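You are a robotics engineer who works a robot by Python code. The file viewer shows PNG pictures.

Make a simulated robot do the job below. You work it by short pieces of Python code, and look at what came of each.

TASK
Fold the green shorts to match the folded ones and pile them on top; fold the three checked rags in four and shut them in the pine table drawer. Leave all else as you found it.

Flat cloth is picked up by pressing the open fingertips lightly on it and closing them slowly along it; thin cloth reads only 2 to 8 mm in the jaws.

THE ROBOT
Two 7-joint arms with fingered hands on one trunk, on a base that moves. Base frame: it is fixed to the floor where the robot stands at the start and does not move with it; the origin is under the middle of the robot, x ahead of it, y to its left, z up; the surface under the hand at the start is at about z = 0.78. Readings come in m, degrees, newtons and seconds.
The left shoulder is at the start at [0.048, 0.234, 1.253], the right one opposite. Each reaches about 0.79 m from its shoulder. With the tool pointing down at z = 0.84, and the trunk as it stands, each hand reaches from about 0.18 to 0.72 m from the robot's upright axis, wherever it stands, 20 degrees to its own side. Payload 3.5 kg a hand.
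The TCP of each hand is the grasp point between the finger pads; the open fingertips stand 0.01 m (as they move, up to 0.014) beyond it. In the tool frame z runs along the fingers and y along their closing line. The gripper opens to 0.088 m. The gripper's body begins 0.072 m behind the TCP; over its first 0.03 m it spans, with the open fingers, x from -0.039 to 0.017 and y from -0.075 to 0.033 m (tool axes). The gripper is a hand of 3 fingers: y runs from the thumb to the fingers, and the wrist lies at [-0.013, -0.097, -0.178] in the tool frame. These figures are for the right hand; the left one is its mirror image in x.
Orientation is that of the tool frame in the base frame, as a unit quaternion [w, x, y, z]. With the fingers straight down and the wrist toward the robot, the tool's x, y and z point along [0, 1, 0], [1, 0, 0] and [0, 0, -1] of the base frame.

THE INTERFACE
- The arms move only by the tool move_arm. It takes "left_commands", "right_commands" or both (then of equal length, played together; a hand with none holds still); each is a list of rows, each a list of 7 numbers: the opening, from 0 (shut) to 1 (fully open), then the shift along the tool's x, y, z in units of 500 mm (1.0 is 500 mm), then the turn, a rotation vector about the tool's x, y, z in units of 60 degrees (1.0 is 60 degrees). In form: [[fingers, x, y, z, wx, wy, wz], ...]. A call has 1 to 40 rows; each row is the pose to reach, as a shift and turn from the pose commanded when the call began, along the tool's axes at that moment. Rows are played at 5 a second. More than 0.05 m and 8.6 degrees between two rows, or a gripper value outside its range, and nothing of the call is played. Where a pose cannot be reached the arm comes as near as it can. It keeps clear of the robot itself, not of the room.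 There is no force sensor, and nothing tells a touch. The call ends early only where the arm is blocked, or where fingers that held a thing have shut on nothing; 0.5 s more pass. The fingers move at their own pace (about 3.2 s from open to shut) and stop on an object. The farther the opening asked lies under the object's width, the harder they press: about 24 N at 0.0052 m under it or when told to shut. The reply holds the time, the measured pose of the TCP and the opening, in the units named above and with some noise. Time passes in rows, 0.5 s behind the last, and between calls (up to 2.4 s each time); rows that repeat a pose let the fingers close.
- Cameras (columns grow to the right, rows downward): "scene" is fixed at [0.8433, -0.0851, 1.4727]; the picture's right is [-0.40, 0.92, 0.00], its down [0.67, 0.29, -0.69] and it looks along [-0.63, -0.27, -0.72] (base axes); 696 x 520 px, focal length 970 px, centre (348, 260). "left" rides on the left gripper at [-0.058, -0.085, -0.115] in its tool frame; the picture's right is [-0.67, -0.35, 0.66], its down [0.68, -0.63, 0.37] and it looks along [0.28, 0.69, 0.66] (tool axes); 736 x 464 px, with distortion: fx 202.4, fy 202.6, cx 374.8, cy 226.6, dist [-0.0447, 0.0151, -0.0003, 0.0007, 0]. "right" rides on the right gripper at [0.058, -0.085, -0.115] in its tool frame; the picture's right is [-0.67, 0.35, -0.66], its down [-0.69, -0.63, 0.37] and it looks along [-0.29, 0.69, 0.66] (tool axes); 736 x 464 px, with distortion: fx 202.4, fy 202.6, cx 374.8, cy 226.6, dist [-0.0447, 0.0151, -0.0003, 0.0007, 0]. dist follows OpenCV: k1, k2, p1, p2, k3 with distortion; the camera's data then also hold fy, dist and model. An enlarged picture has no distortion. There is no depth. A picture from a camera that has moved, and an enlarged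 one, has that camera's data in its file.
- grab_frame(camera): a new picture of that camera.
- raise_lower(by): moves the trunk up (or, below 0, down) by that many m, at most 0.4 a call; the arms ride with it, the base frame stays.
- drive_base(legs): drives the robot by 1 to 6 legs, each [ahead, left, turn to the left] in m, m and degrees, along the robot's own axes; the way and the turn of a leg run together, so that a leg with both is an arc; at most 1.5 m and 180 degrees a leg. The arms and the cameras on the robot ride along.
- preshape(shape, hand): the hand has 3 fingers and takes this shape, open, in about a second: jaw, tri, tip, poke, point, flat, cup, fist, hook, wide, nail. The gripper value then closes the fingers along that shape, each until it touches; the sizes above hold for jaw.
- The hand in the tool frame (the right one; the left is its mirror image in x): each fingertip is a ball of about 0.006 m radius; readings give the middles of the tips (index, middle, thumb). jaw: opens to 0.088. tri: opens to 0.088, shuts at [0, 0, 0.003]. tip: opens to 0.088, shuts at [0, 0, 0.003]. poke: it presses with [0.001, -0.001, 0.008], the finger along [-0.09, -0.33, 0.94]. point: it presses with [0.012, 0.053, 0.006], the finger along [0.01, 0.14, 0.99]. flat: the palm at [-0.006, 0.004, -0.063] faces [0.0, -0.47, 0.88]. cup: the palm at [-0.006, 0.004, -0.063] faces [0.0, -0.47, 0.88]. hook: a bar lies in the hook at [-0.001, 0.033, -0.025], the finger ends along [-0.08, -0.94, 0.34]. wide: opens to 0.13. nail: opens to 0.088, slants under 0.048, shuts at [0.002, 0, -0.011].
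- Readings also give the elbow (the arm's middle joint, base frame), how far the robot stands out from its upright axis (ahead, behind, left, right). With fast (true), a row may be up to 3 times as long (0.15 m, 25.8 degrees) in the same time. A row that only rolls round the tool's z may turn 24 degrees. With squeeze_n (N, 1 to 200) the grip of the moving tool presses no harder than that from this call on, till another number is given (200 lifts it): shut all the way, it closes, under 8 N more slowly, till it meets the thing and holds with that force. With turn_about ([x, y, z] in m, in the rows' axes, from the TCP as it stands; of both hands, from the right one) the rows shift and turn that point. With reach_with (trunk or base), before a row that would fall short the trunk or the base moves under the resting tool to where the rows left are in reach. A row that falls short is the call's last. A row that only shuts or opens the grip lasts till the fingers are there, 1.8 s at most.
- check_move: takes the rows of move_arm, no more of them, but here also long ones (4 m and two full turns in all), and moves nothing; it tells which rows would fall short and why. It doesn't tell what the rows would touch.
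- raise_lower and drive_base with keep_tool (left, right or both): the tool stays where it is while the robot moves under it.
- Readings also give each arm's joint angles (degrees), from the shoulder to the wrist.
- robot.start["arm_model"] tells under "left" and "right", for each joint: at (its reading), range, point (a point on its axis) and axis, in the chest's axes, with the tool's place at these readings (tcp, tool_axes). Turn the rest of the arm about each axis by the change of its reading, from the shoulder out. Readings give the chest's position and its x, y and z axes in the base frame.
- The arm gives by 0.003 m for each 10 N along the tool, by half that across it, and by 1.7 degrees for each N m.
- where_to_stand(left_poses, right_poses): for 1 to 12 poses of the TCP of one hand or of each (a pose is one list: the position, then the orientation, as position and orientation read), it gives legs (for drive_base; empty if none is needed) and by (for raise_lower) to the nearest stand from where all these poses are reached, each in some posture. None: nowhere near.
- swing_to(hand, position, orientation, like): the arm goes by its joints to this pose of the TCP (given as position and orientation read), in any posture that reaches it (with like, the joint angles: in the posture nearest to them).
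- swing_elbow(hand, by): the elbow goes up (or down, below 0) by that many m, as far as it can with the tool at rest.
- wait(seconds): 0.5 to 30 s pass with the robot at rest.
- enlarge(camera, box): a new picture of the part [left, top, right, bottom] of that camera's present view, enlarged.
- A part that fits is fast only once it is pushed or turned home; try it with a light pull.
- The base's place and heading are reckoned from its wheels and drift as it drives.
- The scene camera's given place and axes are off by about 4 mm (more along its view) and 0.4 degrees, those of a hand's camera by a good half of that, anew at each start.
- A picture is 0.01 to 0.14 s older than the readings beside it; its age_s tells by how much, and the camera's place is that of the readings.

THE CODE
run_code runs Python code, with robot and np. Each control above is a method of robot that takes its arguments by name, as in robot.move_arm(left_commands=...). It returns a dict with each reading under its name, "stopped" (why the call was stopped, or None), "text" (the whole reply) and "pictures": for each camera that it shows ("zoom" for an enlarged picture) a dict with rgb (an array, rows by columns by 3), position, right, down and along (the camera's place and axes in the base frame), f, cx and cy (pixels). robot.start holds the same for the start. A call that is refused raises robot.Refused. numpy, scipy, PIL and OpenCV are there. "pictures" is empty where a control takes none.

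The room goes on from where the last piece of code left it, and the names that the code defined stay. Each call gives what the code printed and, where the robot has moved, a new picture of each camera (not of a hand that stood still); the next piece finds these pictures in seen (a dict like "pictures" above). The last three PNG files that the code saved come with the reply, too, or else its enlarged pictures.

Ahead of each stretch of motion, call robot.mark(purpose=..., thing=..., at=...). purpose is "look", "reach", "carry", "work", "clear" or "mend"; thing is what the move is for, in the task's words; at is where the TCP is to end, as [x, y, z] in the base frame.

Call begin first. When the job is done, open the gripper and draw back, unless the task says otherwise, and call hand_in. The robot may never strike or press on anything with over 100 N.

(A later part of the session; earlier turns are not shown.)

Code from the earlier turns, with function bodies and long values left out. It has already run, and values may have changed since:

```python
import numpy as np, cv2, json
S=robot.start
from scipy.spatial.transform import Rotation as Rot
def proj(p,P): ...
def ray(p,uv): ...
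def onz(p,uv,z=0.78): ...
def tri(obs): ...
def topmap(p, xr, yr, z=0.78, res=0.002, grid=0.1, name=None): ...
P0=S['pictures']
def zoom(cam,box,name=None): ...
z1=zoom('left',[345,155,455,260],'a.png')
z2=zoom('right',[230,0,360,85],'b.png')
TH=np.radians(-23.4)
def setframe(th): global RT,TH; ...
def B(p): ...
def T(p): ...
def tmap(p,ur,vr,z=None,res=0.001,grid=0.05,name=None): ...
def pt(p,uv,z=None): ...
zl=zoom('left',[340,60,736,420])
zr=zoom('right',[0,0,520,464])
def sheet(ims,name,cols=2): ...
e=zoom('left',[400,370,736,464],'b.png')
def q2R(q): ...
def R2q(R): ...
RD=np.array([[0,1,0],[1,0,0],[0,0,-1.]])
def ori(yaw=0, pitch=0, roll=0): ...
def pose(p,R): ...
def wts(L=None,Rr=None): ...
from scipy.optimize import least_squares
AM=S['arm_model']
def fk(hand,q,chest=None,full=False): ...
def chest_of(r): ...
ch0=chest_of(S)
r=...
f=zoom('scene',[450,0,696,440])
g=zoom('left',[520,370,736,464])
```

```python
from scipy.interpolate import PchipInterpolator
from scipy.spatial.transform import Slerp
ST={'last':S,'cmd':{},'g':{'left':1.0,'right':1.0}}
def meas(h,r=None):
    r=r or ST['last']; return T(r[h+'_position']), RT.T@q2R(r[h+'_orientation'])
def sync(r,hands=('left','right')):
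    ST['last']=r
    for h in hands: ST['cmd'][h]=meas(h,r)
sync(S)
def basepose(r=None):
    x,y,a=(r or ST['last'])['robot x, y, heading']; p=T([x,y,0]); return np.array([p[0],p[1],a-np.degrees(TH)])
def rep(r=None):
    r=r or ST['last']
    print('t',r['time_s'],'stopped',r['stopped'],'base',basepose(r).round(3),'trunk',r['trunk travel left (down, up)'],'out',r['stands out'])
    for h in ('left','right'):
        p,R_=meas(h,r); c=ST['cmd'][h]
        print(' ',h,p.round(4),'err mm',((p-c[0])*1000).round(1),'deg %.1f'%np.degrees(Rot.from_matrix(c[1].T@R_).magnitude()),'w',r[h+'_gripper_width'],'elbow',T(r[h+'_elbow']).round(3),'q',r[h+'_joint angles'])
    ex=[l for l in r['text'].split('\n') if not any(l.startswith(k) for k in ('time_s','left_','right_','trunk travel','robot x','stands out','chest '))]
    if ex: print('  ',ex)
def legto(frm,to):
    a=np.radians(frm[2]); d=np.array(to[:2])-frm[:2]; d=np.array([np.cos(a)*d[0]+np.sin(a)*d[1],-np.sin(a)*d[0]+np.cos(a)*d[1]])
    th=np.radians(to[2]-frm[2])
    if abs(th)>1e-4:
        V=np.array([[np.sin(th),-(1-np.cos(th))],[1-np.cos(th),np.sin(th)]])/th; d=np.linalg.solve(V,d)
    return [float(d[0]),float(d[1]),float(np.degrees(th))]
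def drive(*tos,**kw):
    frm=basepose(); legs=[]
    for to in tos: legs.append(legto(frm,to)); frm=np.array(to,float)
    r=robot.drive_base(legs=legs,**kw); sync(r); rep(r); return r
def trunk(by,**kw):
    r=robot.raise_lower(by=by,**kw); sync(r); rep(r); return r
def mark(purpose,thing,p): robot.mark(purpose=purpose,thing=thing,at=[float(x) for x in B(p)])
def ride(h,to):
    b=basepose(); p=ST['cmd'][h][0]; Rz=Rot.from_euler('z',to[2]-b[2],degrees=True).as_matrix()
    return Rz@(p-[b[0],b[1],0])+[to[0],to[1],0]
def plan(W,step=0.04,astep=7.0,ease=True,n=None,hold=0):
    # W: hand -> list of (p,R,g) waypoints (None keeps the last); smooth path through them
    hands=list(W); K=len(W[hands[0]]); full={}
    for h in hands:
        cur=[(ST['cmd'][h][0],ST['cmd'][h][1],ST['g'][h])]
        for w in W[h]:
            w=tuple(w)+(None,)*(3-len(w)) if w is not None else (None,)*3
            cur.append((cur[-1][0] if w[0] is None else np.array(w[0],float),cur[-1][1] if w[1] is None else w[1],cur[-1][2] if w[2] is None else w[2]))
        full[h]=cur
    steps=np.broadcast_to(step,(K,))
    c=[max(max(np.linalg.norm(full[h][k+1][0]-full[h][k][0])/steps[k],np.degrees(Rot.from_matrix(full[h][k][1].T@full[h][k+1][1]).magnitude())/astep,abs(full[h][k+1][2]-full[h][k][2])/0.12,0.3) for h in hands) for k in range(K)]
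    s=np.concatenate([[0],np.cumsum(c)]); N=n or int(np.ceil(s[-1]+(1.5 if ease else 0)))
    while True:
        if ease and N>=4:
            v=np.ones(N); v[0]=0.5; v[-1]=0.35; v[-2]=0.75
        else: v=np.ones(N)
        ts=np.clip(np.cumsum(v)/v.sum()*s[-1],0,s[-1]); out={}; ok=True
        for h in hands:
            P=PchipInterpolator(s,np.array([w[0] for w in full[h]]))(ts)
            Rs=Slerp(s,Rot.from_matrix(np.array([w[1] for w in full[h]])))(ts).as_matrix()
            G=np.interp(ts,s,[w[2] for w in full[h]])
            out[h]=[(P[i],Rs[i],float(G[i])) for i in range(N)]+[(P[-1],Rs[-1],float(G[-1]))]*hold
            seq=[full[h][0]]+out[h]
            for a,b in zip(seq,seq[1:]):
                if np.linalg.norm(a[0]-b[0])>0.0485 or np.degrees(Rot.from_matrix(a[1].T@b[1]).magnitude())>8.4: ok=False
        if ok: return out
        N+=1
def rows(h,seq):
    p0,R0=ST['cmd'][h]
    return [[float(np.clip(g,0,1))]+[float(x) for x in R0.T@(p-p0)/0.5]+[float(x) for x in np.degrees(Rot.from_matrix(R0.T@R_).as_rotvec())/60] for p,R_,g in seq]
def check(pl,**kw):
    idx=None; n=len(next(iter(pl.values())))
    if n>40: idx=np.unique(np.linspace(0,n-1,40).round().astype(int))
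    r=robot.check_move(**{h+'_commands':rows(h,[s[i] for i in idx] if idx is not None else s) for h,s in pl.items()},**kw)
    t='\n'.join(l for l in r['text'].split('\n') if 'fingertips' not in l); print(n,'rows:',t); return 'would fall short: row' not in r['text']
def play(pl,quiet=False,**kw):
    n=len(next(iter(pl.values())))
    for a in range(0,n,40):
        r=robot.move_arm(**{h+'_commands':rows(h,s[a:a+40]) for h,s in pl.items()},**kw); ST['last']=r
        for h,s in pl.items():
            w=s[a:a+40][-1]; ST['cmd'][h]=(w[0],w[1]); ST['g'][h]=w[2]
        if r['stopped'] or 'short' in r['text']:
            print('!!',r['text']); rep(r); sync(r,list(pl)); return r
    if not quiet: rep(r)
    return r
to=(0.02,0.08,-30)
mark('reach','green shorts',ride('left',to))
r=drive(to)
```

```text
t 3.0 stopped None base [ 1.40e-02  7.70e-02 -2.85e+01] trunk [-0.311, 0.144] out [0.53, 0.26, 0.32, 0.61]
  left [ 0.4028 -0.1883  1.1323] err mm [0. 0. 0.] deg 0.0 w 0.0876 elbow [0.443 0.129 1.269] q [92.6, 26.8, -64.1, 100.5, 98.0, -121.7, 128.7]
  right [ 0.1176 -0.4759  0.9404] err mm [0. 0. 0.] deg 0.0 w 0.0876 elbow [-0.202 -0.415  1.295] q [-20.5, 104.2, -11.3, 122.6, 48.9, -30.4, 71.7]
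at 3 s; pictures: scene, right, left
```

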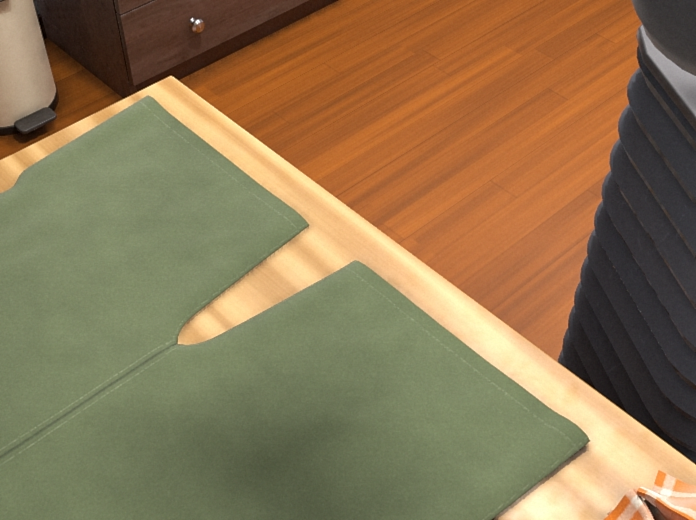

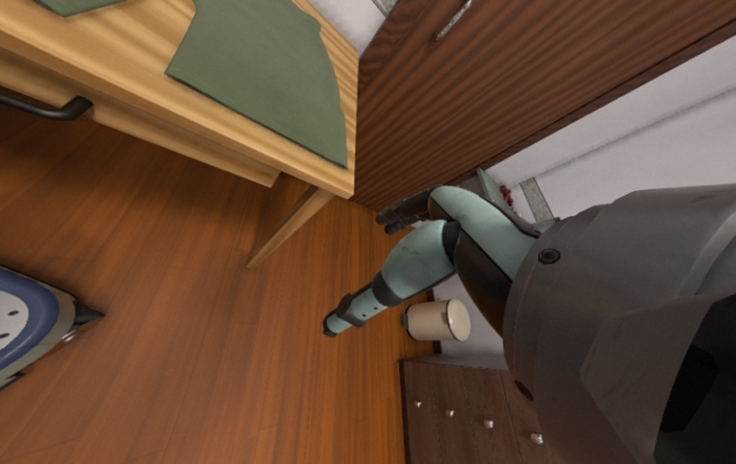

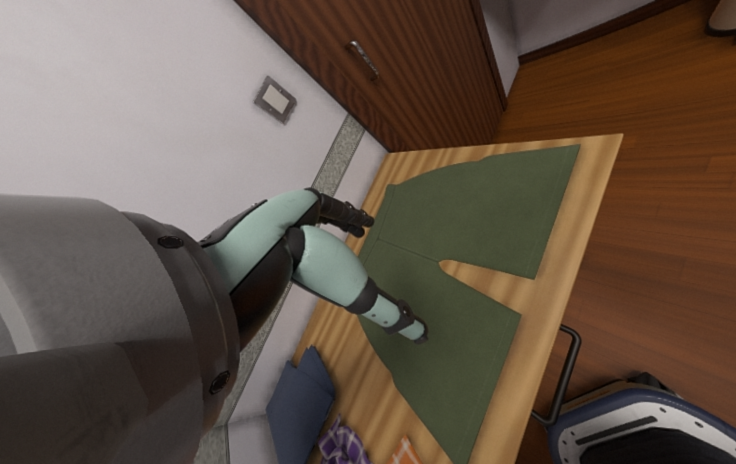

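```python
P1=dict(seen)
a1=zoom('right',[0,0,200,160]); a2=zoom('left',[490,300,640,440]); a3=zoom('right',[150,60,400,290]); a4=zoom('left',[360,110,650,464])
sheet([a1['rgb'],a2['rgb'],a3['rgb'],a4['rgb']],'a.png')
tmap(a4,(0.2,1.0),(-0.65,0.55),z=0.785,name='b.png')
for n,(ul,ur) in {'table corner':((623,134),(352,198)),'hem corner':((580,144.5),(346,168)),'inner hem':((535,279),(165,72))}.items():
    X,r_=tri([(P1['left'],ul),(P1['right'],ur)]); print(n,T(X).round(4),np.round(r_,4))
print('leg foot',pt(P1['right'],(249,266),0))
print('scene',pt(P1['scene'],[(171,76),(149,96),(309,225)],0.785))
```

```text
table corner [ 0.3245 -0.5744  0.7663] [0.0002 0.0002]
hem corner [ 0.3732 -0.5422  0.7871] [0.0001 0.0001]
inner hem [ 0.3668 -0.2643  0.785 ] [0.0017 0.0017]
leg foot [ 0.35369716 -0.53029231  0.        ]
scene [[ 0.30758059 -0.58509965  0.785     ]
 [ 0.34949871 -0.570664    0.785     ]
 [ 0.35607892 -0.28252986  0.785     ]]
at 3 s; pictures: a.png, b.png
```

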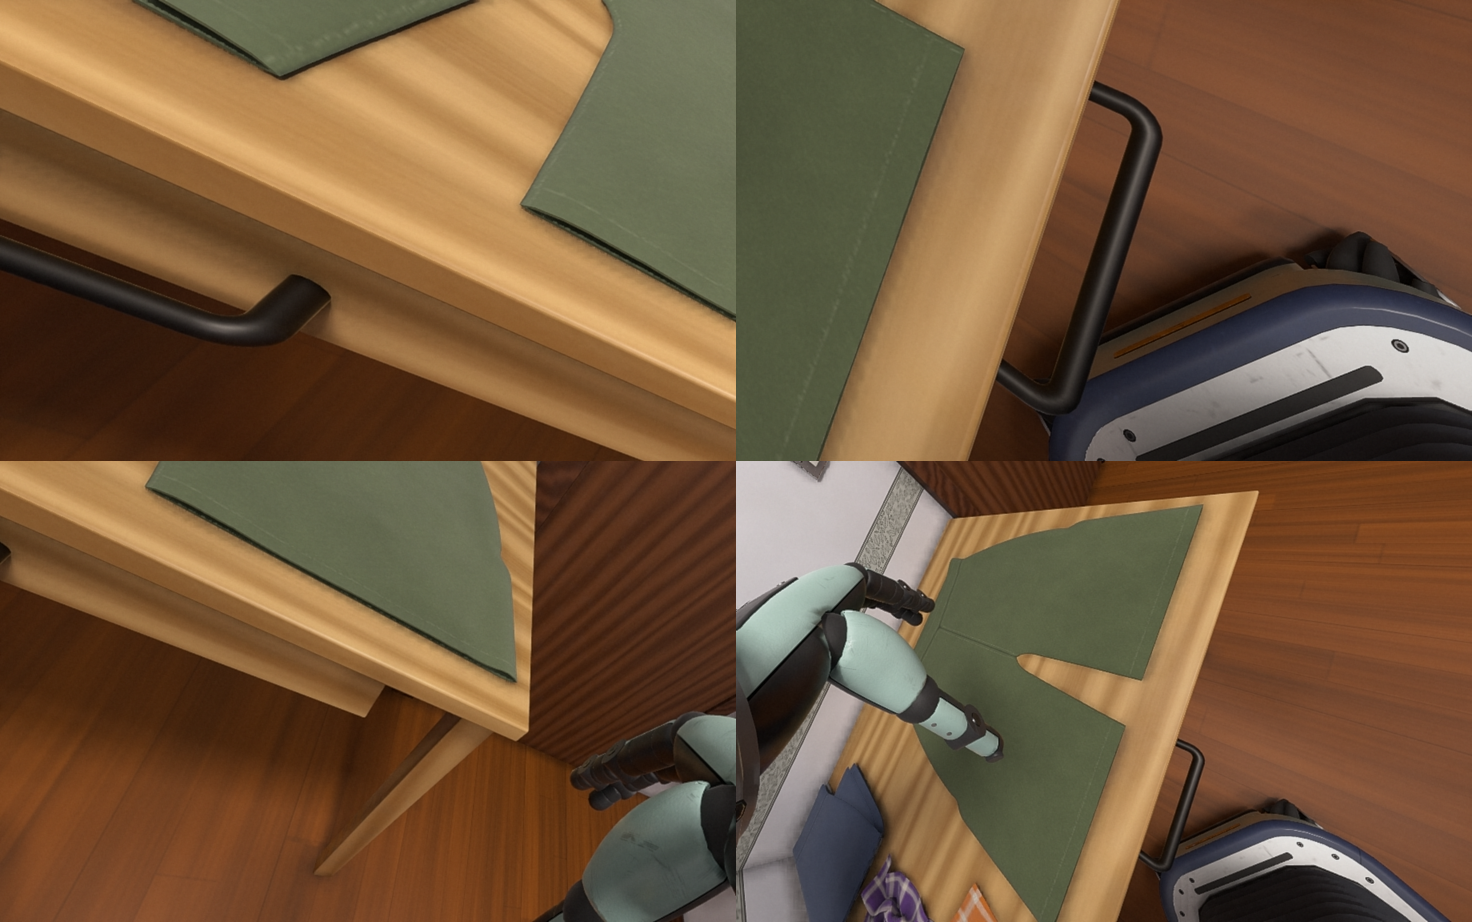

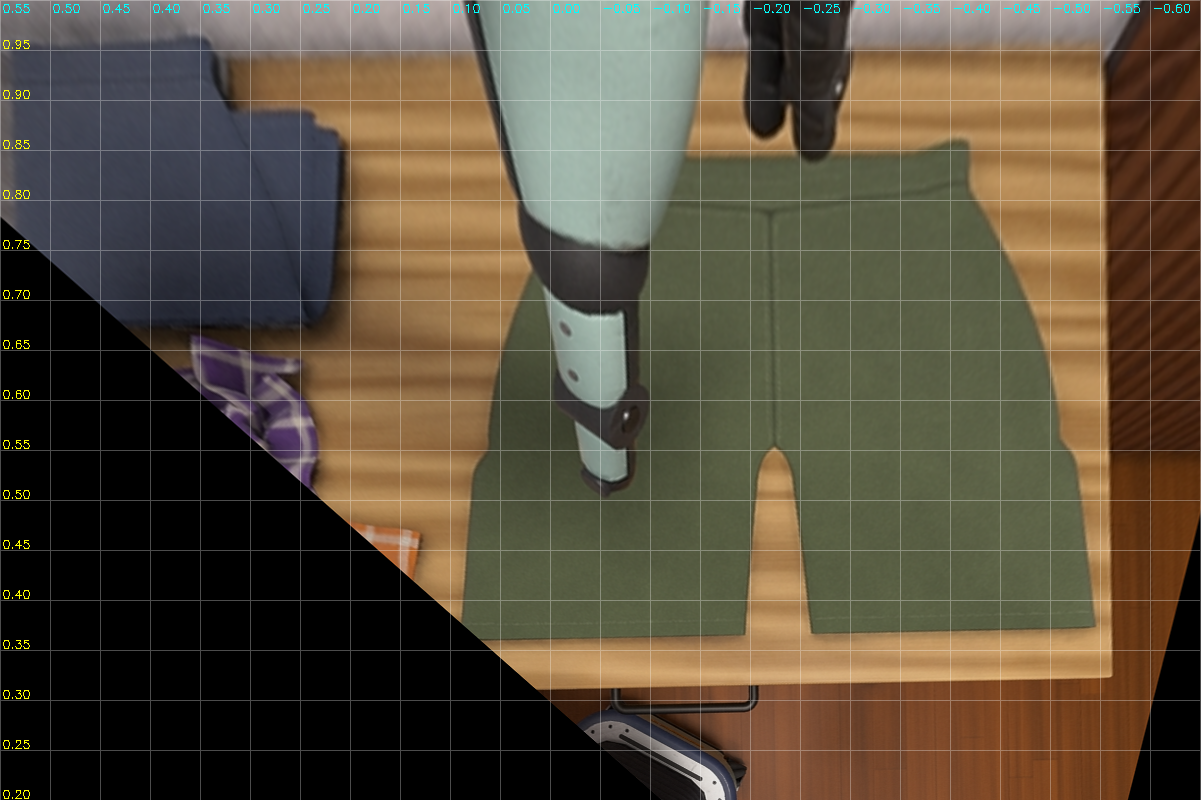

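```python
from scipy import ndimage as ndi
ZT=0.780
RT0=RT.copy(); TT=np.zeros(3)
def B(p): return (np.asarray(p,float)-TT)@RT.T
def T(p): return np.asarray(p,float)@RT+TT
SCN=None
def tcam(p):
    # camera data in the table frame (frozen at the time of the call)
    if p.get('tab'): return p
    q=dict(p); q['tab']=True
    if np.linalg.norm(p['position']-P0['scene']['position'])<1e-6:
        q['position']=p['position']@RT0
        for k in ('right','down','along'): q[k]=p[k]@RT0
        if SCN is not None:
            q['position']=q['position']+SCN[:3]; dR=Rot.from_rotvec(SCN[3:]).as_matrix()
            for k in ('right','down','along'): q[k]=dR@q[k]
    else:
        q['position']=T(p['position'])
        for k in ('right','down','along'): q[k]=p[k]@RT
    return q
def tmap(p,ur,vr,z=None,res=0.001,grid=0.05,name=None): return topmap(tcam(p),ur,vr,ZT if z is None else z,res,grid,name)
def pt(p,uv,z=None): return onz(tcam(p),np.array(uv,float),ZT if z is None else z)
def edgepts(p,a,b,z=None,w=0.02,n=40):
    # strongest colour edge across the line a-b (table frame)
    q=tcam(p); z=ZT if z is None else z; a=np.array(a,float); b=np.array(b,float); d=(b-a)/np.linalg.norm(b-a); nn=np.array([-d[1],d[0]]); s=np.arange(-w,w,0.0005); out=[]
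    im=q['rgb'].astype(np.float32)
    for t in np.linspace(0,1,n):
        pr=0; ok=True
        for o in (-0.002,0,0.002):
            xy=a+(b-a)*t+o*d+s[:,None]*nn; uv=proj(q,np.c_[xy,np.full(len(s),z)])
            if not np.all(np.isfinite(uv)) or uv.min()<1 or uv[:,0].max()>im.shape[1]-2 or uv[:,1].max()>im.shape[0]-2: ok=False;break
            pr=pr+np.stack([ndi.map_coordinates(im[...,c],[uv[:,1],uv[:,0]],order=1) for c in range(3)],-1)/3
        if not ok: continue
        g=np.linalg.norm(ndi.gaussian_filter1d(pr,2,axis=0,order=1),axis=1); i=np.argmax(g)
        if 2<i<len(s)-3 and g[i]>1.5: out.append(a+(b-a)*t+s[i]*nn)
    return np.array(out).reshape(-1,2)
# start pictures in the undrifted frame
zl=tcam(zl); zr=tcam(zr); z1=tcam(z1); z2=tcam(z2); P0t={k:tcam(v) for k,v in P0.items() if k!='scene'}
for nm,p,a,b,ax in [('front',zl,(0.31,-0.05),(0.31,0.49),0),('left',zl,(0.32,0.515),(0.45,0.515),1),('back',zl,(0.946,-0.15),(0.946,0.28),0),('back',zr,(0.946,-0.18),(0.946,0.25),0),('right',zr,(0.56,-0.57),(0.88,-0.57),1)]:
    E=edgepts(p,a,b); k=np.polyfit(E[:,1-ax],E[:,ax],1); print(nm,len(E),np.median(E[:,ax]).round(4),'slope deg',np.degrees(k[0]).round(2),'sd',np.std(E[:,ax]-np.polyval(k,E[:,1-ax])).round(4))
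for nm,p,a,b,ax in [('front',a4,(0.32,-0.55),(0.31,0.0),0),('right',a4,(0.34,-0.565),(0.9,-0.56),1),('back',a4,(0.955,-0.5),(0.955,-0.32),0),('back',a4,(0.95,0.1),(0.95,0.3),0)]:
    E=edgepts(p,a,b,w=0.012); k=np.polyfit(E[:,1-ax],E[:,ax],1); print(nm,len(E),np.median(E,axis=0).round(4),'slope deg',np.degrees(k[0]).round(2),'sd',np.std(E[:,ax]-np.polyval(k,E[:,1-ax])).round(4))
```

```text
front 29 0.3085 slope deg 1.78 sd 0.0066
left 40 0.5052 slope deg -5.26 sd 0.0075
back 40 0.9485 slope deg 0.25 sd 0.0035
back 24 0.9485 slope deg 0.36 sd 0.0026
right 40 -0.5685 slope deg -0.0 sd 0.0003
front 39 [ 0.3176 -0.282 ] slope deg -1.16 sd 0.0002
right 40 [ 0.62   -0.5618] slope deg 0.84 sd 0.0005
back 40 [ 0.959 -0.41 ] slope deg 0.89 sd 0.002
back 39 [0.9515 0.2026] slope deg -0.88 sd 0.0023
at 3 s; pictures: none, as the robot has not moved
```

```python
UF,UB,VR,VL=0.309,0.948,-0.569,0.516
def applycorr(dth,du,dv):
    global RT,TT
    Rc=Rot.from_euler('z',dth).as_matrix(); t=np.array([du,dv,0])
    RT=RT@Rc.T; TT=Rc@TT+t; 
    for h in ST['cmd']: ST['cmd'][h]=(Rc@ST['cmd'][h][0]+t,Rc@ST['cmd'][h][1])
def basepose(r=None):
    x,y,a=(r or ST['last'])['robot x, y, heading']; p=T([x,y,0]); return np.array([p[0],p[1],a-np.degrees(np.arctan2(RT[1,0],RT[0,0]))])
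def localize(segs,apply=True,w=0.018):
    # segs: (picture, 'front'|'right'|'left'|'back', from, to)
    obs=[]
    for p,nm,s0,s1 in segs:
        val={'front':UF,'back':UB,'right':VR,'left':VL}[nm]; ax=0 if nm in('front','back') else 1
        a,b=((val,s0),(val,s1)) if ax==0 else ((s0,val),(s1,val))
        E=edgepts(p,a,b,w=w); obs.append((E,ax,val,nm))
    def res(x):
        c,s=np.cos(x[0]),np.sin(x[0]); return np.concatenate([(E@np.array([[c,s],[-s,c]])+x[1:])[:,ax]-val for E,ax,val,nm in obs]+[x*[0.002,0.01,0.01]])
    x=least_squares(res,np.zeros(3),loss='soft_l1',f_scale=0.001).x
    x=least_squares(res,x,loss='cauchy',f_scale=0.001).x
    rr=res(x); i=0
    for E,ax,val,nm in obs:
        print(nm,len(E),'med mm %.1f, mad %.1f'%(np.median(rr[i:i+len(E)])*1e3,np.median(abs(rr[i:i+len(E)]))*1e3) if len(E) else ''); i+=len(E)
    print('corr deg %.2f du %.4f dv %.4f'%(np.degrees(x[0]),x[1],x[2]))
    if apply: applycorr(*x)
localize([(a4,'front',-0.55,0.0),(a4,'right',0.34,0.9)])
print(basepose())
a1,a2,a3,a4=[tcam(x) for x in (a1,a2,a3,a4)]
pts={'crotch':[(a4,(281,199))],'hemR':[(a4,(467,44)),(a3,(517,222))],'innerR':[(a4,(407,219)),(a1,(522,206)),(a3,(146,27))],'innerL':[(a4,(389,264)),(a1,(281,77))],'tabcorner':[(a4,(522,30)),(a3,(529,270))]}
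for k,o in pts.items():
    print(k,[onz(p,np.array(uv,float),0.783).round(4).tolist() for p,uv in o], tri(o) if len(o)>1 else '')
print('start: crotch',pt(P0t['right'],(311,259),0.783),'innerL',pt(P0t['right'],(100,320),0.783),'innerR',pt(P0t['right'],(138,396),0.783),'hemL',pt(P0t['left'],(558,360),0.783))
print('handle bend',tri([(a1,(237,332)),(a2,(411,125))]))
tmap(a4,(0.2,1.0),(-0.65,0.55),z=0.783,name='b.png')
sc=zoom('scene',[120,60,400,370],'a.png')
```

```text
front 39 med mm 0.1, mad 0.4
right 40 med mm 0.0, mad 0.4
corr deg -1.02 du -0.0033 dv 0.0034
[ 1.19336823e-02  8.01164139e-02 -2.95198749e+01]
crotch [[0.5434, -0.2256, 0.783]] 
hemR [[0.3601, -0.5479, 0.783], [0.3631, -0.553, 0.783]] (array([ 0.36042667, -0.54990286,  0.78387426]), [0.002151126509303666, 0.002151126509303735])
innerR [[0.3573, -0.2655, 0.783], [0.3585, -0.2685, 0.783], [0.358, -0.2685, 0.783]] (array([ 0.35849432, -0.26738086,  0.78215187]), [0.0019751862835080064, 0.0010812395621935494, 0.0009130793074516026])
innerL [[0.3593, -0.1979, 0.783], [0.3584, -0.2019, 0.783]] (array([ 0.36046415, -0.1990325 ,  0.78027284]), [0.0014098205565480422, 0.0014098205565480373])
tabcorner [[0.3103, -0.564, 0.783], [0.3078, -0.5703, 0.783]] (array([ 0.31076487, -0.57085425,  0.77804333]), [0.0023554716847343843, 0.0023554716847345916])
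start: crotch [ 0.54640964 -0.23417974  0.783     ] innerL [ 0.36161908 -0.20073982  0.783     ] innerR [ 0.36139675 -0.26767708  0.783     ] hemL [0.35922904 0.08359327 0.783     ]
handle bend (array([ 0.28753199, -0.20243437,  0.71108144]), [0.0022864552700541927, 0.002286455270054187])
at 3 s; pictures: b.png, a.png
```

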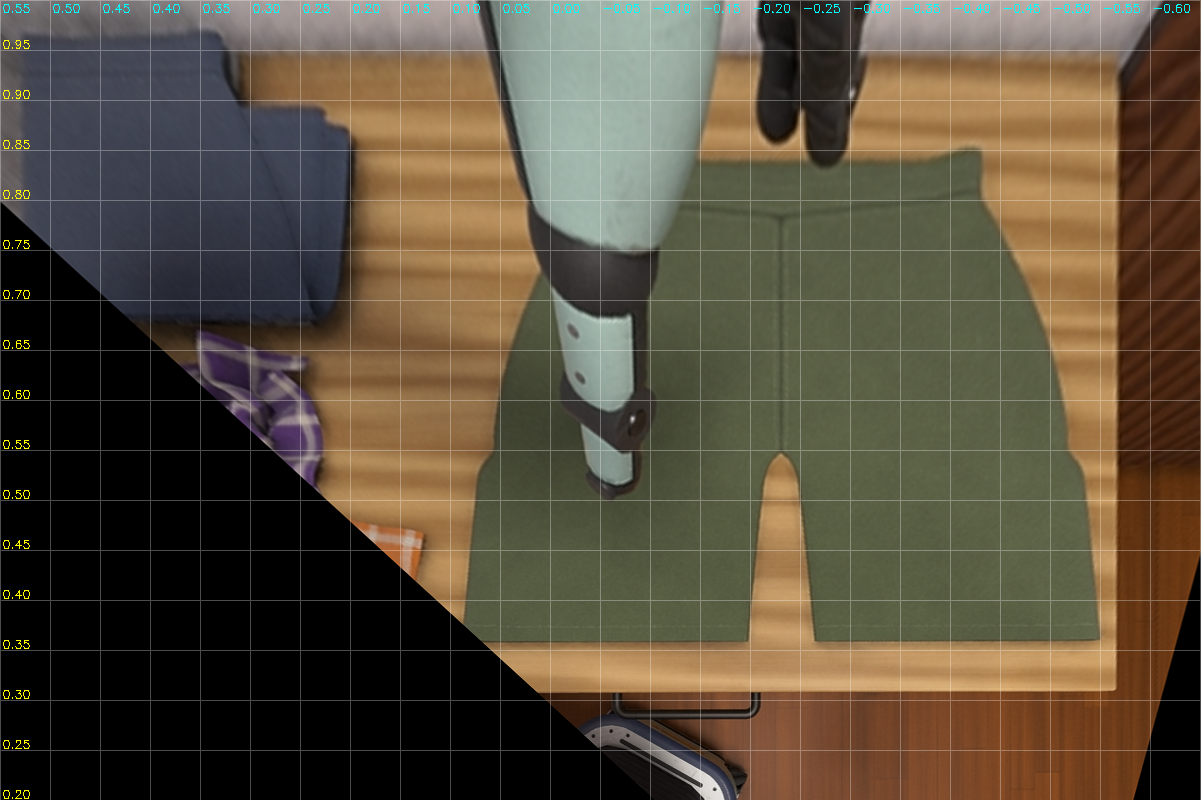

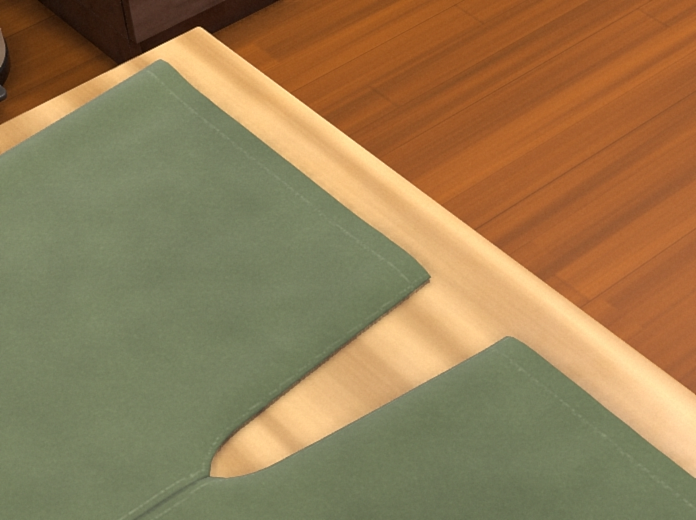

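```python
CAL=[(sc,(198,27),(UF,VR,0.780)),(sc,(161,59),(0.360,-0.551,0.783)),(sc,(430,277),(0.360,-0.2675,0.783)),(sc,(509,336),(0.360,-0.2005,0.783)),(sc,(211,474),(0.545,-0.234,0.783)),(P0['scene'],(590,440),(0.359,0.0836,0.783))]
p0=np.array(S['right_position'])@RT0; R0=RT0.T@q2R(S['right_orientation'])
for tip,uv in zip(S['right_fingertips'],[(158,216),(141,213),(213,140)]): CAL.append((P0['scene'],uv,p0+R0@np.array(tip)))
def fitscene():
    global SCN
    def res(x):
        global SCN
        SCN=x; return np.concatenate([proj(tcam(p),np.array(X,float))*970/p['f']-np.array(uv)*970/p['f'] for p,uv,X in CAL]+[x[:3]/0.006*2,x[3:]/np.radians(0.5)*2])
    x=least_squares(res,np.zeros(6)).x; rr=res(x); print(x[:3].round(4),np.degrees(x[3:]).round(2)); print(rr[:-6].reshape(-1,2).round(1).tolist())
fitscene()
tmap(P1['scene'],(0.25,0.8),(-0.6,0.2),z=0.782,name='a.png')
def ik(hand,p,R_,chest,q0=None,wq=0.002):
    m=AM[hand]; rg=np.array(m['range']); q0=np.array(m['at'] if q0 is None else q0,float)
    def res(q):
        P,Rt=fk(hand,q,chest); return np.concatenate([(P-p)*100,Rot.from_matrix(R_.T@Rt).as_rotvec()*20,(q-q0)*wq])
    s=least_squares(res,np.clip(q0,rg[:,0]+2.1,rg[:,1]-2.1),bounds=(rg[:,0]+2,rg[:,1]-2)); P,Rt,pts=fk(hand,s.x,chest,True)
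    return s.x,np.linalg.norm(P-p),np.degrees(Rot.from_matrix(R_.T@Rt).magnitude()),pts
def chest_at(b,dz):
    Rz=Rot.from_euler('z',b[2],degrees=True).as_matrix(); return (Rz@(ch0[0]-[0.002,0,0])+[b[0],b[1],dz],Rz@ch0[1])
def tryik(hand,p,R_,b,dz,q0=None):
    q,e,a,pts=ik(hand,np.array(p,float),R_,chest_at(b,dz),q0 if q0 is not None else ST['last'][hand+'_joint angles'])
    print(hand,'err %.3f %.1f'%(e,a),'q',q.round(0),'elbow',pts[3].round(2),'wrist',pts[5].round(2),'ext %.3f'%np.linalg.norm(pts[5]-pts[1])); return q
b=basepose()
for yaw,roll in ((-90,0),(-90,20),(-90,35),(-75,25),(-60,25)):
    print(yaw,roll,ori(yaw,0,roll)[:,2].round(2)); tryik('left',(0.81,-0.05,0.79),ori(yaw,0,roll),b,-0.17)
for yaw in (90,70,50):
    tryik('right',(0.385,0.065,0.79),ori(yaw),b,-0.17)
print('end')
for b2 in ((0.055,-0.22,-35),(0.055,-0.22,-45)):
    tryik('left',(0.81,-0.42,0.80),ori(-90,0,35),b2,-0.17); tryik('left',(0.81,-0.42,0.80),ori(-90,-25,35),b2,-0.17); tryik('right',(0.385,-0.53,0.80),ori(90,35),b2,-0.17)
```

```text
[0.0022 0.0071 0.0011] [ 0.3  -0.22 -0.45]
[[-0.1, 15.2], [-4.8, 19.7], [3.2, 16.3], [3.2, 16.6], [6.6, 21.1], [0.5, 1.3], [0.1, 0.3], [0.6, 0.2], [-1.0, -1.5]]
-90 0 [ 0.  0. -1.]
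left err 0.060 15.0 q [ 78.  30. -71.  11. 142. -61. -62.] elbow [0.45 0.17 1.02] wrist [0.72 0.07 0.97] ext 0.590
-90 20 [ 0.34  0.   -0.94]
left err 0.033 7.1 q [ 77.  28. -68.  11. 132. -49. -74.] elbow [0.44 0.16 1.02] wrist [0.71 0.06 0.96] ext 0.590
-90 35 [ 0.57  0.   -0.82]
left err 0.012 2.2 q [ 75.  26. -57.  11. 118. -40. -84.] elbow [0.44 0.15 1.01] wrist [0.7  0.05 0.94] ext 0.590
-75 25 [ 0.41  0.11 -0.91]
left err 0.018 3.5 q [ 77.  26. -67.  11. 114. -39. -55.] elbow [0.44 0.15 1.01] wrist [0.7  0.04 0.95] ext 0.590
-60 25 [ 0.37  0.21 -0.91]
left err 0.015 2.8 q [ 79.  23. -75.  11.  99. -36. -26.] elbow [0.43 0.13 1.01] wrist [0.69 0.01 0.95] ext 0.590
right err 0.000 0.0 q [ 60.  -0. -51.  79. 102. -96. -16.] elbow [ 0.18 -0.21  0.91] wrist [ 0.4  -0.03  0.97] ext 0.491
right err 0.000 0.0 q [ 60.   5. -57.  89.  89. -84.   5.] elbow [ 0.17 -0.23  0.91] wrist [ 0.36 -0.03  0.97] ext 0.460
right err 0.000 0.0 q [ 60.   8. -61.  97.  74. -82.  32.] elbow [ 0.17 -0.24  0.91] wrist [ 0.33 -0.02  0.97] ext 0.434
end
left err 0.000 0.0 q [ 69.  35. -52.  37.  87. -41. -48.] elbow [ 0.51 -0.13  0.99] wrist [ 0.72 -0.32  0.95] ext 0.575
left err 0.011 2.5 q [ 82.  21. -74.  11.  97. -54. -50.] elbow [ 0.47 -0.22  1.03] wrist [ 0.7  -0.39  0.98] ext 0.590
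right err 0.000 0.0 q [ 73.  35. -85.  53. -50. 103.  36.] elbow [ 0.13 -0.67  1.  ] wrist [ 0.4  -0.71  0.89] ext 0.551
left err 0.000 0.0 q [ 59.  56. -57.  60.  81. -37. -29.] elbow [ 0.55 -0.1   1.  ] wrist [ 0.72 -0.32  0.95] ext 0.538
left err 0.000 0.0 q [ 71.  44. -64.  42.  83. -63. -29.] elbow [ 0.54 -0.18  1.02] wrist [ 0.72 -0.4   0.98] ext 0.568
right err 0.001 0.2 q [  73.   -2.   19.   13.  122. -156.  -47.] elbow [ 0.16 -0.57  0.98] wrist [ 0.4  -0.71  0.89] ext 0.590
at 3 s; pictures: a.png
```

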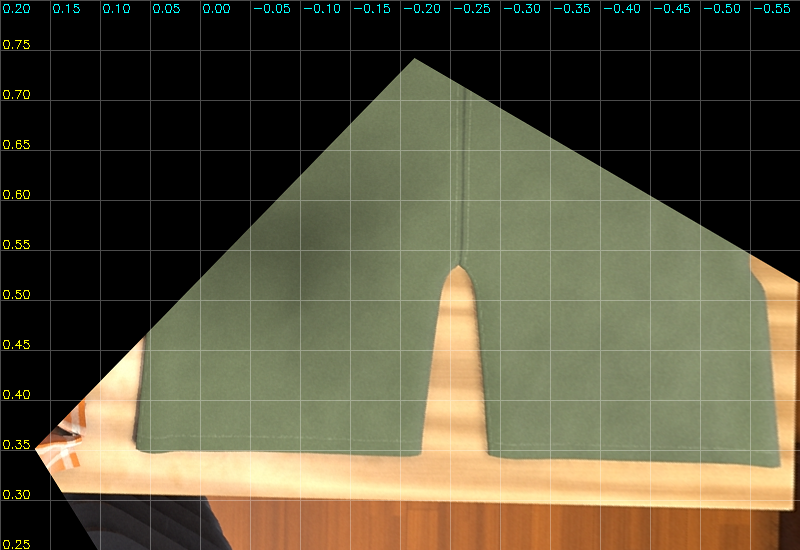

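```python
for p in (P0['scene'],P1['scene'],sc): print({a:b for a,b in p.items() if a!='rgb'})
print(RT,TT)
```

```text
{'position': array([ 0.8433, -0.0851,  1.4727]), 'right': array([-0.3977,  0.9175,  0.    ]), 'down': array([ 0.6651,  0.2883, -0.6889]), 'along': array([-0.6321, -0.274 , -0.7249]), 'f': 970.3, 'cx': 348.0, 'cy': 260.0, 'age_s': 0.105}
{'position': array([ 0.8434, -0.0851,  1.4727]), 'right': array([-0.3977,  0.9175,  0.    ]), 'down': array([ 0.6651,  0.2883, -0.6889]), 'along': array([-0.6321, -0.274 , -0.7249]), 'f': 970.3, 'cx': 348.0, 'cy': 260.0, 'age_s': 0.089}
{'position': array([ 0.8434, -0.0851,  1.4727]), 'right': array([-0.3977,  0.9175,  0.    ]), 'down': array([ 0.6651,  0.2883, -0.6889]), 'along': array([-0.6321, -0.274 , -0.7249]), 'f': 1627.7, 'cx': 495.6, 'cy': 335.5, 'age_s': 0.089}
[[ 0.92467816  0.38074964  0.        ]
 [-0.38074964  0.92467816  0.        ]
 [ 0.          0.          1.        ]] [-0.00331808  0.00343341  0.        ]
at 3 s; pictures: none, as the robot has not moved
```

```python
def tcam(p):
    if p.get('tab'): return p
    q=dict(p); q['tab']=True
    if np.linalg.norm(p['position']-P0['scene']['position'])<2e-3:
        q['position']=P0['scene']['position']@RT0
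        for k in ('right','down','along'): q[k]=P0['scene'][k]@RT0
        if SCN is not None:
            q['position']=q['position']+SCN[:3]; dR=Rot.from_rotvec(SCN[3:]).as_matrix()
            for k in ('right','down','along'): q[k]=dR@q[k]
    else:
        q['position']=T(p['position'])
        for k in ('right','down','along'): q[k]=p[k]@RT
    return q
fitscene()
tmap(P1['scene'],(0.25,0.8),(-0.6,0.2),z=0.782,name='a.png')
q=tcam(P1['scene']); b=basepose()
for uv in [(560,357),(578,270),(597,200),(617,130),(628,85),(638,50),(632,5)]:
    d=ray(q,np.array(uv,float)); o=q['position']-[b[0],b[1],0]; t=-(o[:2]@d[:2])/(d[:2]@d[:2]); X=o+t*d; print(uv,'r %.3f dir %.0f z %.2f'%(np.hypot(*X[:2]),np.degrees(np.arctan2(X[1],X[0]))-b[2],X[2]))
for b2 in ((0.065,0.06,-30),(0.065,0.06,-36),(0.075,0.08,-36)):
  print(b2)
  for yaw,roll in ((-90,10),(-90,20),(-80,20)):
    tryik('left',(0.815,-0.05,0.79),ori(yaw,0,roll),b2,-0.2)
  tryik('right',(0.385,0.065,0.79),ori(85),b2,-0.2)
```

```text
[-0.0028  0.0078  0.003 ] [ 0.43 -0.47 -0.08]
[[1.5, -0.9], [-3.5, 3.0], [-0.5, -0.4], [-1.9, -0.2], [1.6, 0.7], [0.7, 2.1], [0.6, -0.5], [1.2, -0.6], [0.1, -2.5]]
(560, 357) r 0.196 dir -33 z 0.50
(578, 270) r 0.201 dir -33 z 0.66
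(597, 200) r 0.200 dir -33 z 0.77
(617, 130) r 0.198 dir -33 z 0.86
(628, 85) r 0.199 dir -33 z 0.92
(638, 50) r 0.198 dir -33 z 0.96
(632, 5) r 0.213 dir -32 z 1.00
(0.065, 0.06, -30)
left err 0.012 3.2 q [ 79.  31. -54.  11. 126. -70. -60.] elbow [0.51 0.14 1.01] wrist [0.77 0.05 0.97] ext 0.590
left err 0.000 0.0 q [ 72.  33. -37.  27. 102. -66. -56.] elbow [0.51 0.17 0.98] wrist [0.77 0.05 0.96] ext 0.585
left err 0.000 0.0 q [ 69.  37. -43.  38.  93. -60. -37.] elbow [0.51 0.2  0.97] wrist [0.75 0.04 0.96] ext 0.573
right err 0.000 0.0 q [ 62.   6. -58.  97. 100. -90.   2.] elbow [ 0.23 -0.26  0.89] wrist [ 0.39 -0.03  0.97] ext 0.434
(0.065, 0.06, -36)
left err 0.000 0.1 q [ 73.  38. -35.  16. 111. -77. -55.] elbow [0.53 0.14 1.  ] wrist [0.8  0.05 0.97] ext 0.589
left err 0.000 0.0 q [ 60.  45. -31.  46.  97. -68. -45.] elbow [0.53 0.21 0.96] wrist [0.77 0.05 0.96] ext 0.563
left err 0.000 0.0 q [ 60.  48. -40.  53.  91. -61. -28.] elbow [0.53 0.22 0.96] wrist [0.75 0.04 0.96] ext 0.551
right err 0.000 0.0 q [ 63.  -1. -58.  91. 101. -93.  -3.] elbow [ 0.21 -0.24  0.89] wrist [ 0.39 -0.03  0.97] ext 0.453
(0.075, 0.08, -36)
left err 0.000 0.0 q [ 71.  37. -34.  23. 107. -76. -50.] elbow [0.54 0.17 0.99] wrist [0.8  0.05 0.97] ext 0.587
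left err 0.000 0.0 q [ 61.  44. -33.  48.  95. -66. -41.] elbow [0.54 0.22 0.96] wrist [0.77 0.05 0.96] ext 0.560
left err 0.000 0.0 q [ 61.  47. -43.  54.  89. -60. -24.] elbow [0.54 0.23 0.96] wrist [0.75 0.04 0.96] ext 0.549
right err 0.000 0.0 q [ 62.   3. -58.  95. 103. -93.  -2.] elbow [ 0.21 -0.24  0.89] wrist [ 0.39 -0.03  0.97] ext 0.438
at 3 s; pictures: a.png
```

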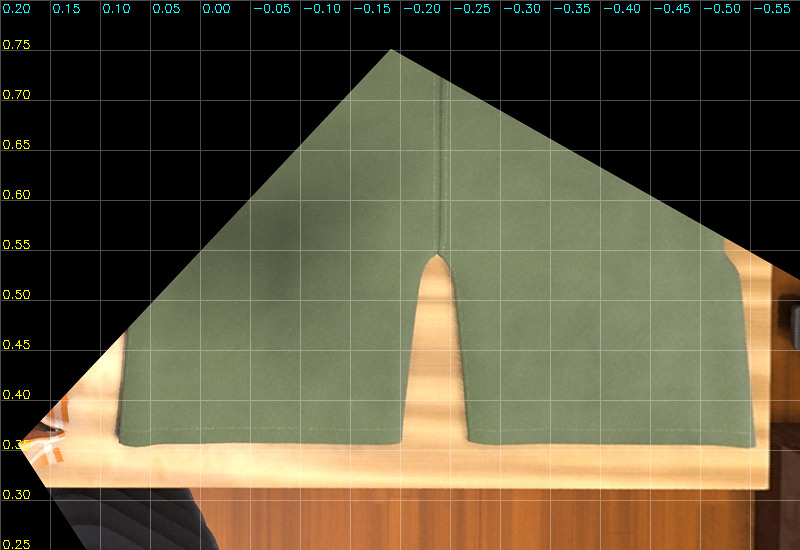

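```python
def vcheck(W,to,dz,show=True):
    # test waypoints as if the base stood at 'to' with the trunk dz lower/higher than now
    b=basepose(); Rz=Rot.from_euler('z',b[2]-to[2],degrees=True).as_matrix(); out={}
    for h,ws in W.items():
        out[h]=[]
        for w in ws:
            t=w[3] if len(w)>3 else to; Rz=Rot.from_euler('z',b[2]-t[2],degrees=True).as_matrix()
            out[h].append((Rz@(np.array(w[0],float)-[t[0],t[1],dz])+[b[0],b[1],0],Rz@w[1],w[2]))
    r=robot.check_move(**{h+'_commands':rows(h,s) for h,s in out.items()})
    print('\n'.join(l for l in r['text'].split('\n') if 'fingertips' not in l))
for hd in (-34,-40):
  s1=(0.06,0.06,hd); s2=(0.055,-0.15,hd)
  for ry in (90,70):
    print(hd,ry)
    vcheck({'left':[((0.80,-0.06,0.86),ori(-85,0,18),0.6),((0.815,-0.06,0.79),ori(-85,0,18),0.6),((0.812,-0.13,0.88),ori(-85,0,28),0),((0.815,-0.382,0.81),ori(-85,-10,35),0,s2)],
        'right':[((0.385,0.055,0.86),ori(ry),0.6),((0.385,0.055,0.79),ori(ry),0.6),((0.40,-0.13,0.97),ori(ry,10),0),((0.385,-0.50,0.81),ori(ry,30),0,s2)]},s1,-0.2)
```

```text
-34 90
left hand would fall short: row 4 (row 4: the arm is stretched; short by 0.015 m and 2.0 degrees; the last pose is in reach with the trunk moved by -0.15 m; with reach_with the robot looks for a place from which the rows are in reach)
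-34 70
left hand would fall short: row 4 (row 4: the arm is stretched; short by 0.015 m and 2.0 degrees; the last pose is in reach with the trunk moved by -0.15 m; with reach_with the robot looks for a place from which the rows are in reach)
right hand would fall short: row 1 (row 1: joint 4 at its end (1 is at the shoulder); short by 0.377 m and 62.0 degrees; another posture of the arm reaches the last pose; with reach_with the robot looks for a place from which the rows are in reach)
-40 90
every row is in reach
-40 70
right hand would fall short: row 1 (row 1: joint 4 at its end (1 is at the shoulder); short by 0.437 m and 73.0 degrees; another posture of the arm reaches the last pose; with reach_with the robot looks for a place from which the rows are in reach)
at 3 s; pictures: scene
```

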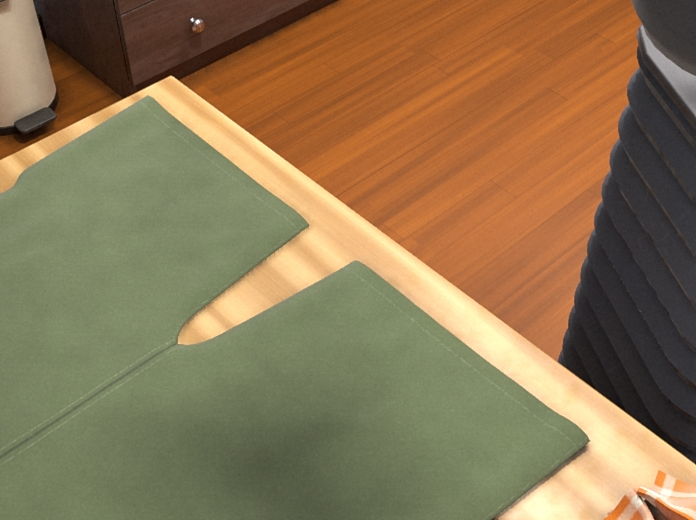

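```python
to=(0.06,0.06,-40)
mark('reach','green shorts',ride('left',to))
r=drive(to)
zz=zoom('left',[360,110,650,464])
localize([(zz,'front',-0.55,-0.25),(zz,'front',-0.25,0.0),(zz,'right',0.34,0.9)]); print(basepose())
RL=ori(-85,0,18); RR=ori(90)
pl=plan({'left':[((0.62,-0.12,1.12),ori(-62,0,9),0.75),((0.80,-0.06,1.065),RL,0.57)],
         'right':[((0.40,-0.33,1.05),ori(25),0.75),((0.385,0.055,1.06),RR,0.57)]},step=0.045,astep=8)
check(pl)
```

```text
t 4.7 stopped None base [  0.065   0.059 -39.72 ] trunk [-0.311, 0.144] out [0.53, 0.25, 0.32, 0.61]
  left [ 0.3932 -0.2762  1.1316] err mm [0. 0. 0.] deg 0.0 w 0.0876 elbow [0.493 0.027 1.269] q [92.6, 26.8, -64.1, 100.6, 98.1, -121.7, 128.7]
  right [ 0.0578 -0.5034  0.9401] err mm [0. 0. 0.] deg 0.0 w 0.0876 elbow [-0.245 -0.382  1.295] q [-20.6, 104.2, -11.2, 122.6, 48.8, -30.3, 71.8]
front 40 med mm 0.2, mad 0.2
front 24 med mm -0.7, mad 0.7
right 40 med mm 0.1, mad 0.5
corr deg -0.22 du -0.0005 dv 0.0013
[  0.0652681    0.06008723 -39.9405844 ]
24 rows: every row is in reach
at 5 s; pictures: scene, right, left, 048_zoom.png
```

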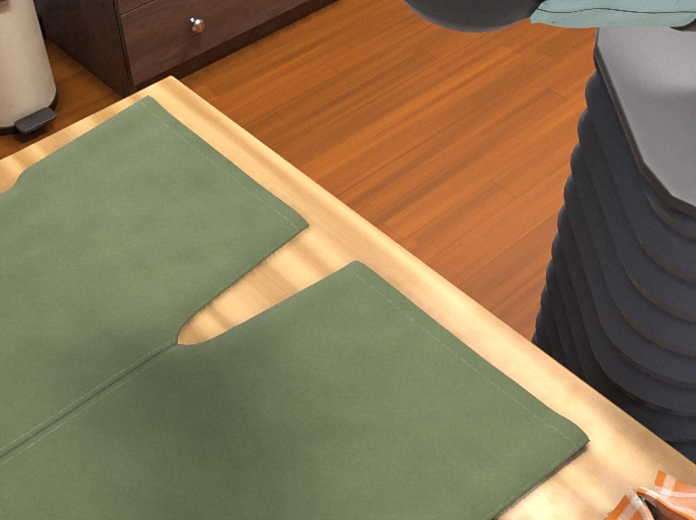

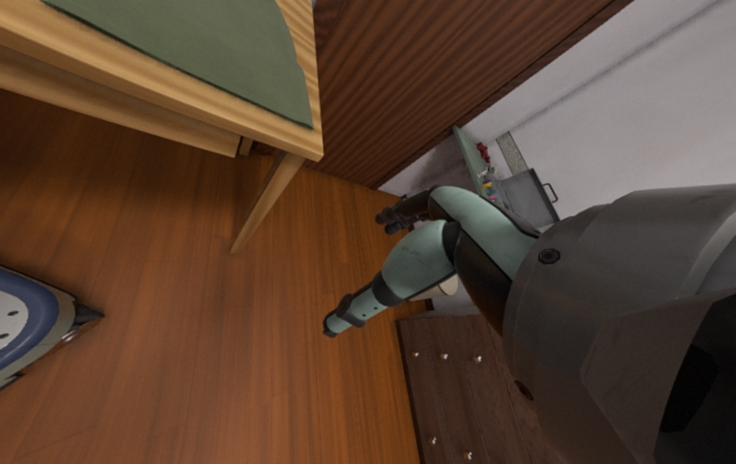

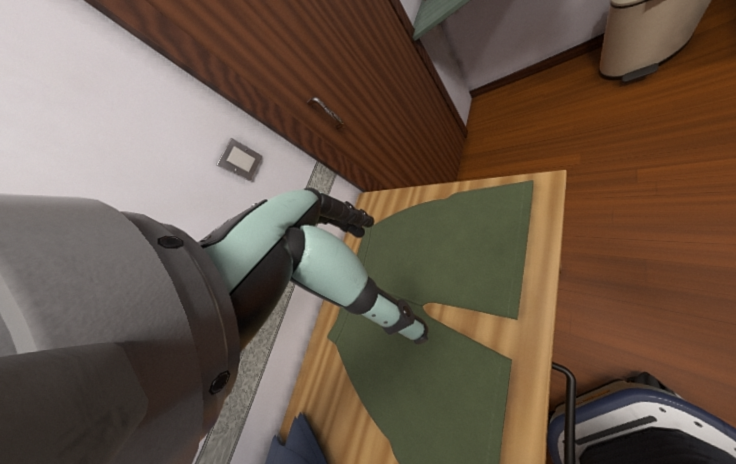

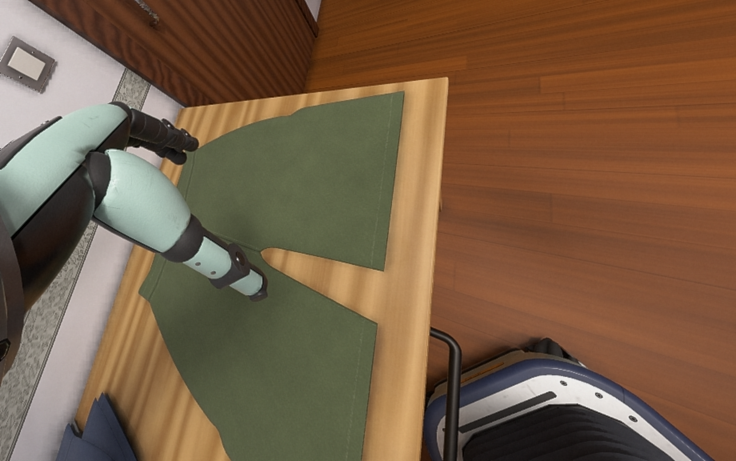

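```python
mark('reach','green shorts',(0.80,-0.06,0.865))
r=play(pl)
if not r['stopped']:
    r=trunk(-0.2)
    print(r['text'])
    for c in ('left','right','scene'): pass
```

```text
t 10.6 stopped None base [  0.065   0.06  -39.941] trunk [-0.311, 0.144] out [0.69, 0.25, 0.52, 0.31]
  left [ 0.799  -0.0575  1.0668] err mm [-1.   2.5  1.8] deg 0.3 w 0.049 elbow [0.545 0.234 1.178] q [57.3, 56.5, -28.0, 65.6, 96.9, -77.6, -19.9]
  right [0.3836 0.0578 1.0624] err mm [-1.4  2.8  2.4] deg 0.2 w 0.0514 elbow [ 0.221 -0.257  1.167] q [79.8, 0.7, -58.6, 89.7, 117.4, -90.0, -5.2]
   ["left joints allow a turn about the tool's z of: [40.0, -160.0]", "right joints allow a turn about the tool's z of: [110.0, -40.0]"]
t 13.6 stopped None base [  0.065   0.06  -39.941] trunk [-0.111, 0.344] out [0.68, 0.25, 0.57, 0.31]
  left [ 0.7977 -0.0564  0.8694] err mm [0. 0. 0.] deg 0.0 w 0.049 elbow [0.589 0.268 0.972] q [56.3, 74.7, -20.4, 90.1, 102.2, -77.1, -7.5]
  right [0.3824 0.0579 0.8635] err mm [0. 0. 0.] deg 0.0 w 0.0514 elbow [ 0.293 -0.303  0.995] q [104.0, 6.6, -65.6, 102.2, 115.4, -76.3, 5.8]
time_s: 13.6
left_position: [0.7192, -0.3589, 0.8694]
left_orientation: [0.024, 0.977, -0.148, 0.153]
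left_gripper_width: 0.049
left_shape: jaw
left_fingertips: [[-0.0049, 0.0304, 0.0025], [0.0087, 0.0309, 0.0021], [0.0001, -0.0318, 0.0019]]
left_joint angles: [56.3, 74.7, -20.4, 90.1, 102.2, -77.1, -7.5]
left_elbow: [0.648, 0.02, 0.972]
right_position: [0.3777, -0.0964, 0.8635]
right_orientation: [0.0, 0.193, 0.981, -0.002]
right_gripper_width: 0.0514
right_shape: jaw
right_fingertips: [[0.0046, 0.0305, 0.0025], [-0.0091, 0.0314, 0.0029], [0.0003, -0.0326, 0.0029]]
right_joint angles: [104.0, 6.6, -65.6, 102.2, 115.4, -76.3, 5.8]
right_elbow: [0.159, -0.397, 0.995]
trunk travel left (down, up): [-0.111, 0.344]
robot x, y, heading: [0.0848, 0.0254, -62.1]
stands out: [0.68, 0.25, 0.57, 0.31]
chest position: [0.1153, -0.0318, 1.0228]
chest axes: [[0.4461, -0.8408, -0.3067], [0.8831, 0.4692, -0.0018], [0.1454, -0.2701, 0.9518]]
at 14 s; pictures: scene, right, left
```

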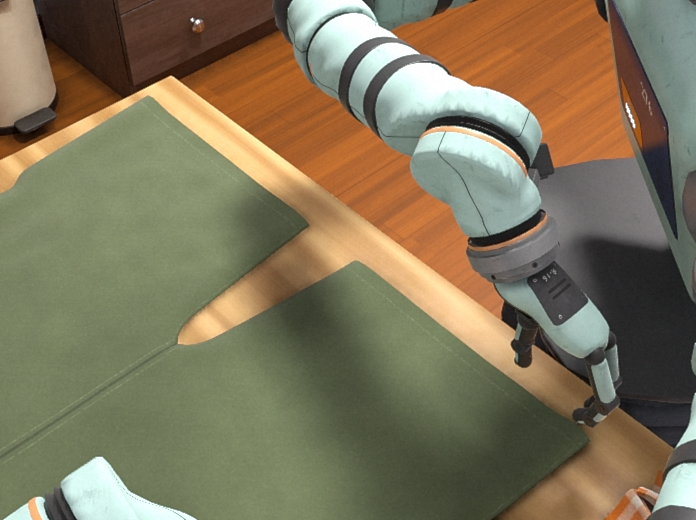

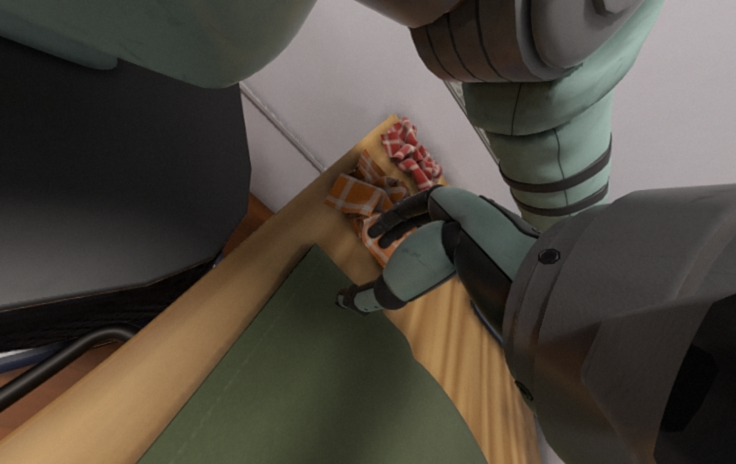

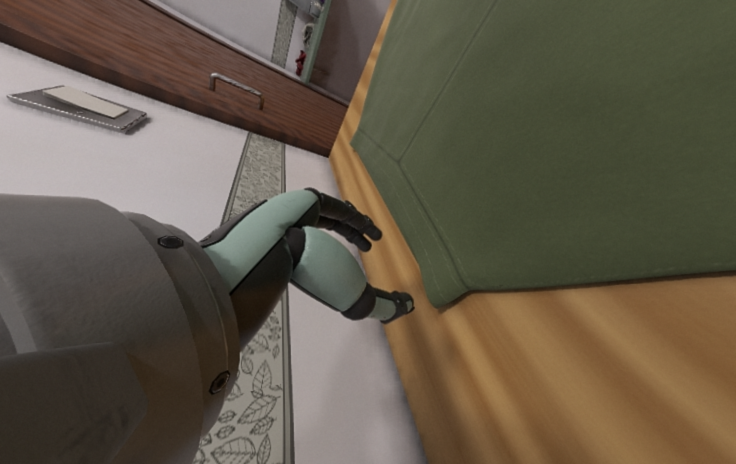

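```python
b1=tcam(zoom('left',[340,170,560,350])); b2=tcam(zoom('right',[250,180,470,380]))
m1=tmap(b1,(0.70,0.95),(-0.20,0.05),z=0.785,res=0.0005,grid=0.02); m2=tmap(b2,(0.28,0.53),(-0.05,0.20),z=0.783,res=0.0005,grid=0.02)
sheet([b1['rgb'],b2['rgb'],m1,m2],'a.png')
zz=tcam(zz)
CH={0:(ch0[0].copy(),ch0[1].copy())}
def tips(h,r=None):
    r=r or ST['last']; p,R_=meas(h,r); return np.array(r[h+'_fingertips'])@R_.T+p
print(tips('left').round(4),tips('right').round(4))
```

```text
[[ 0.7964 -0.087   0.8656]
 [ 0.8092 -0.0864  0.8701]
 [ 0.7956 -0.0246  0.8676]] [[0.3779 0.0884 0.8609]
 [0.3916 0.0893 0.8605]
 [0.382  0.0253 0.8607]]
at 14 s; pictures: a.png
```

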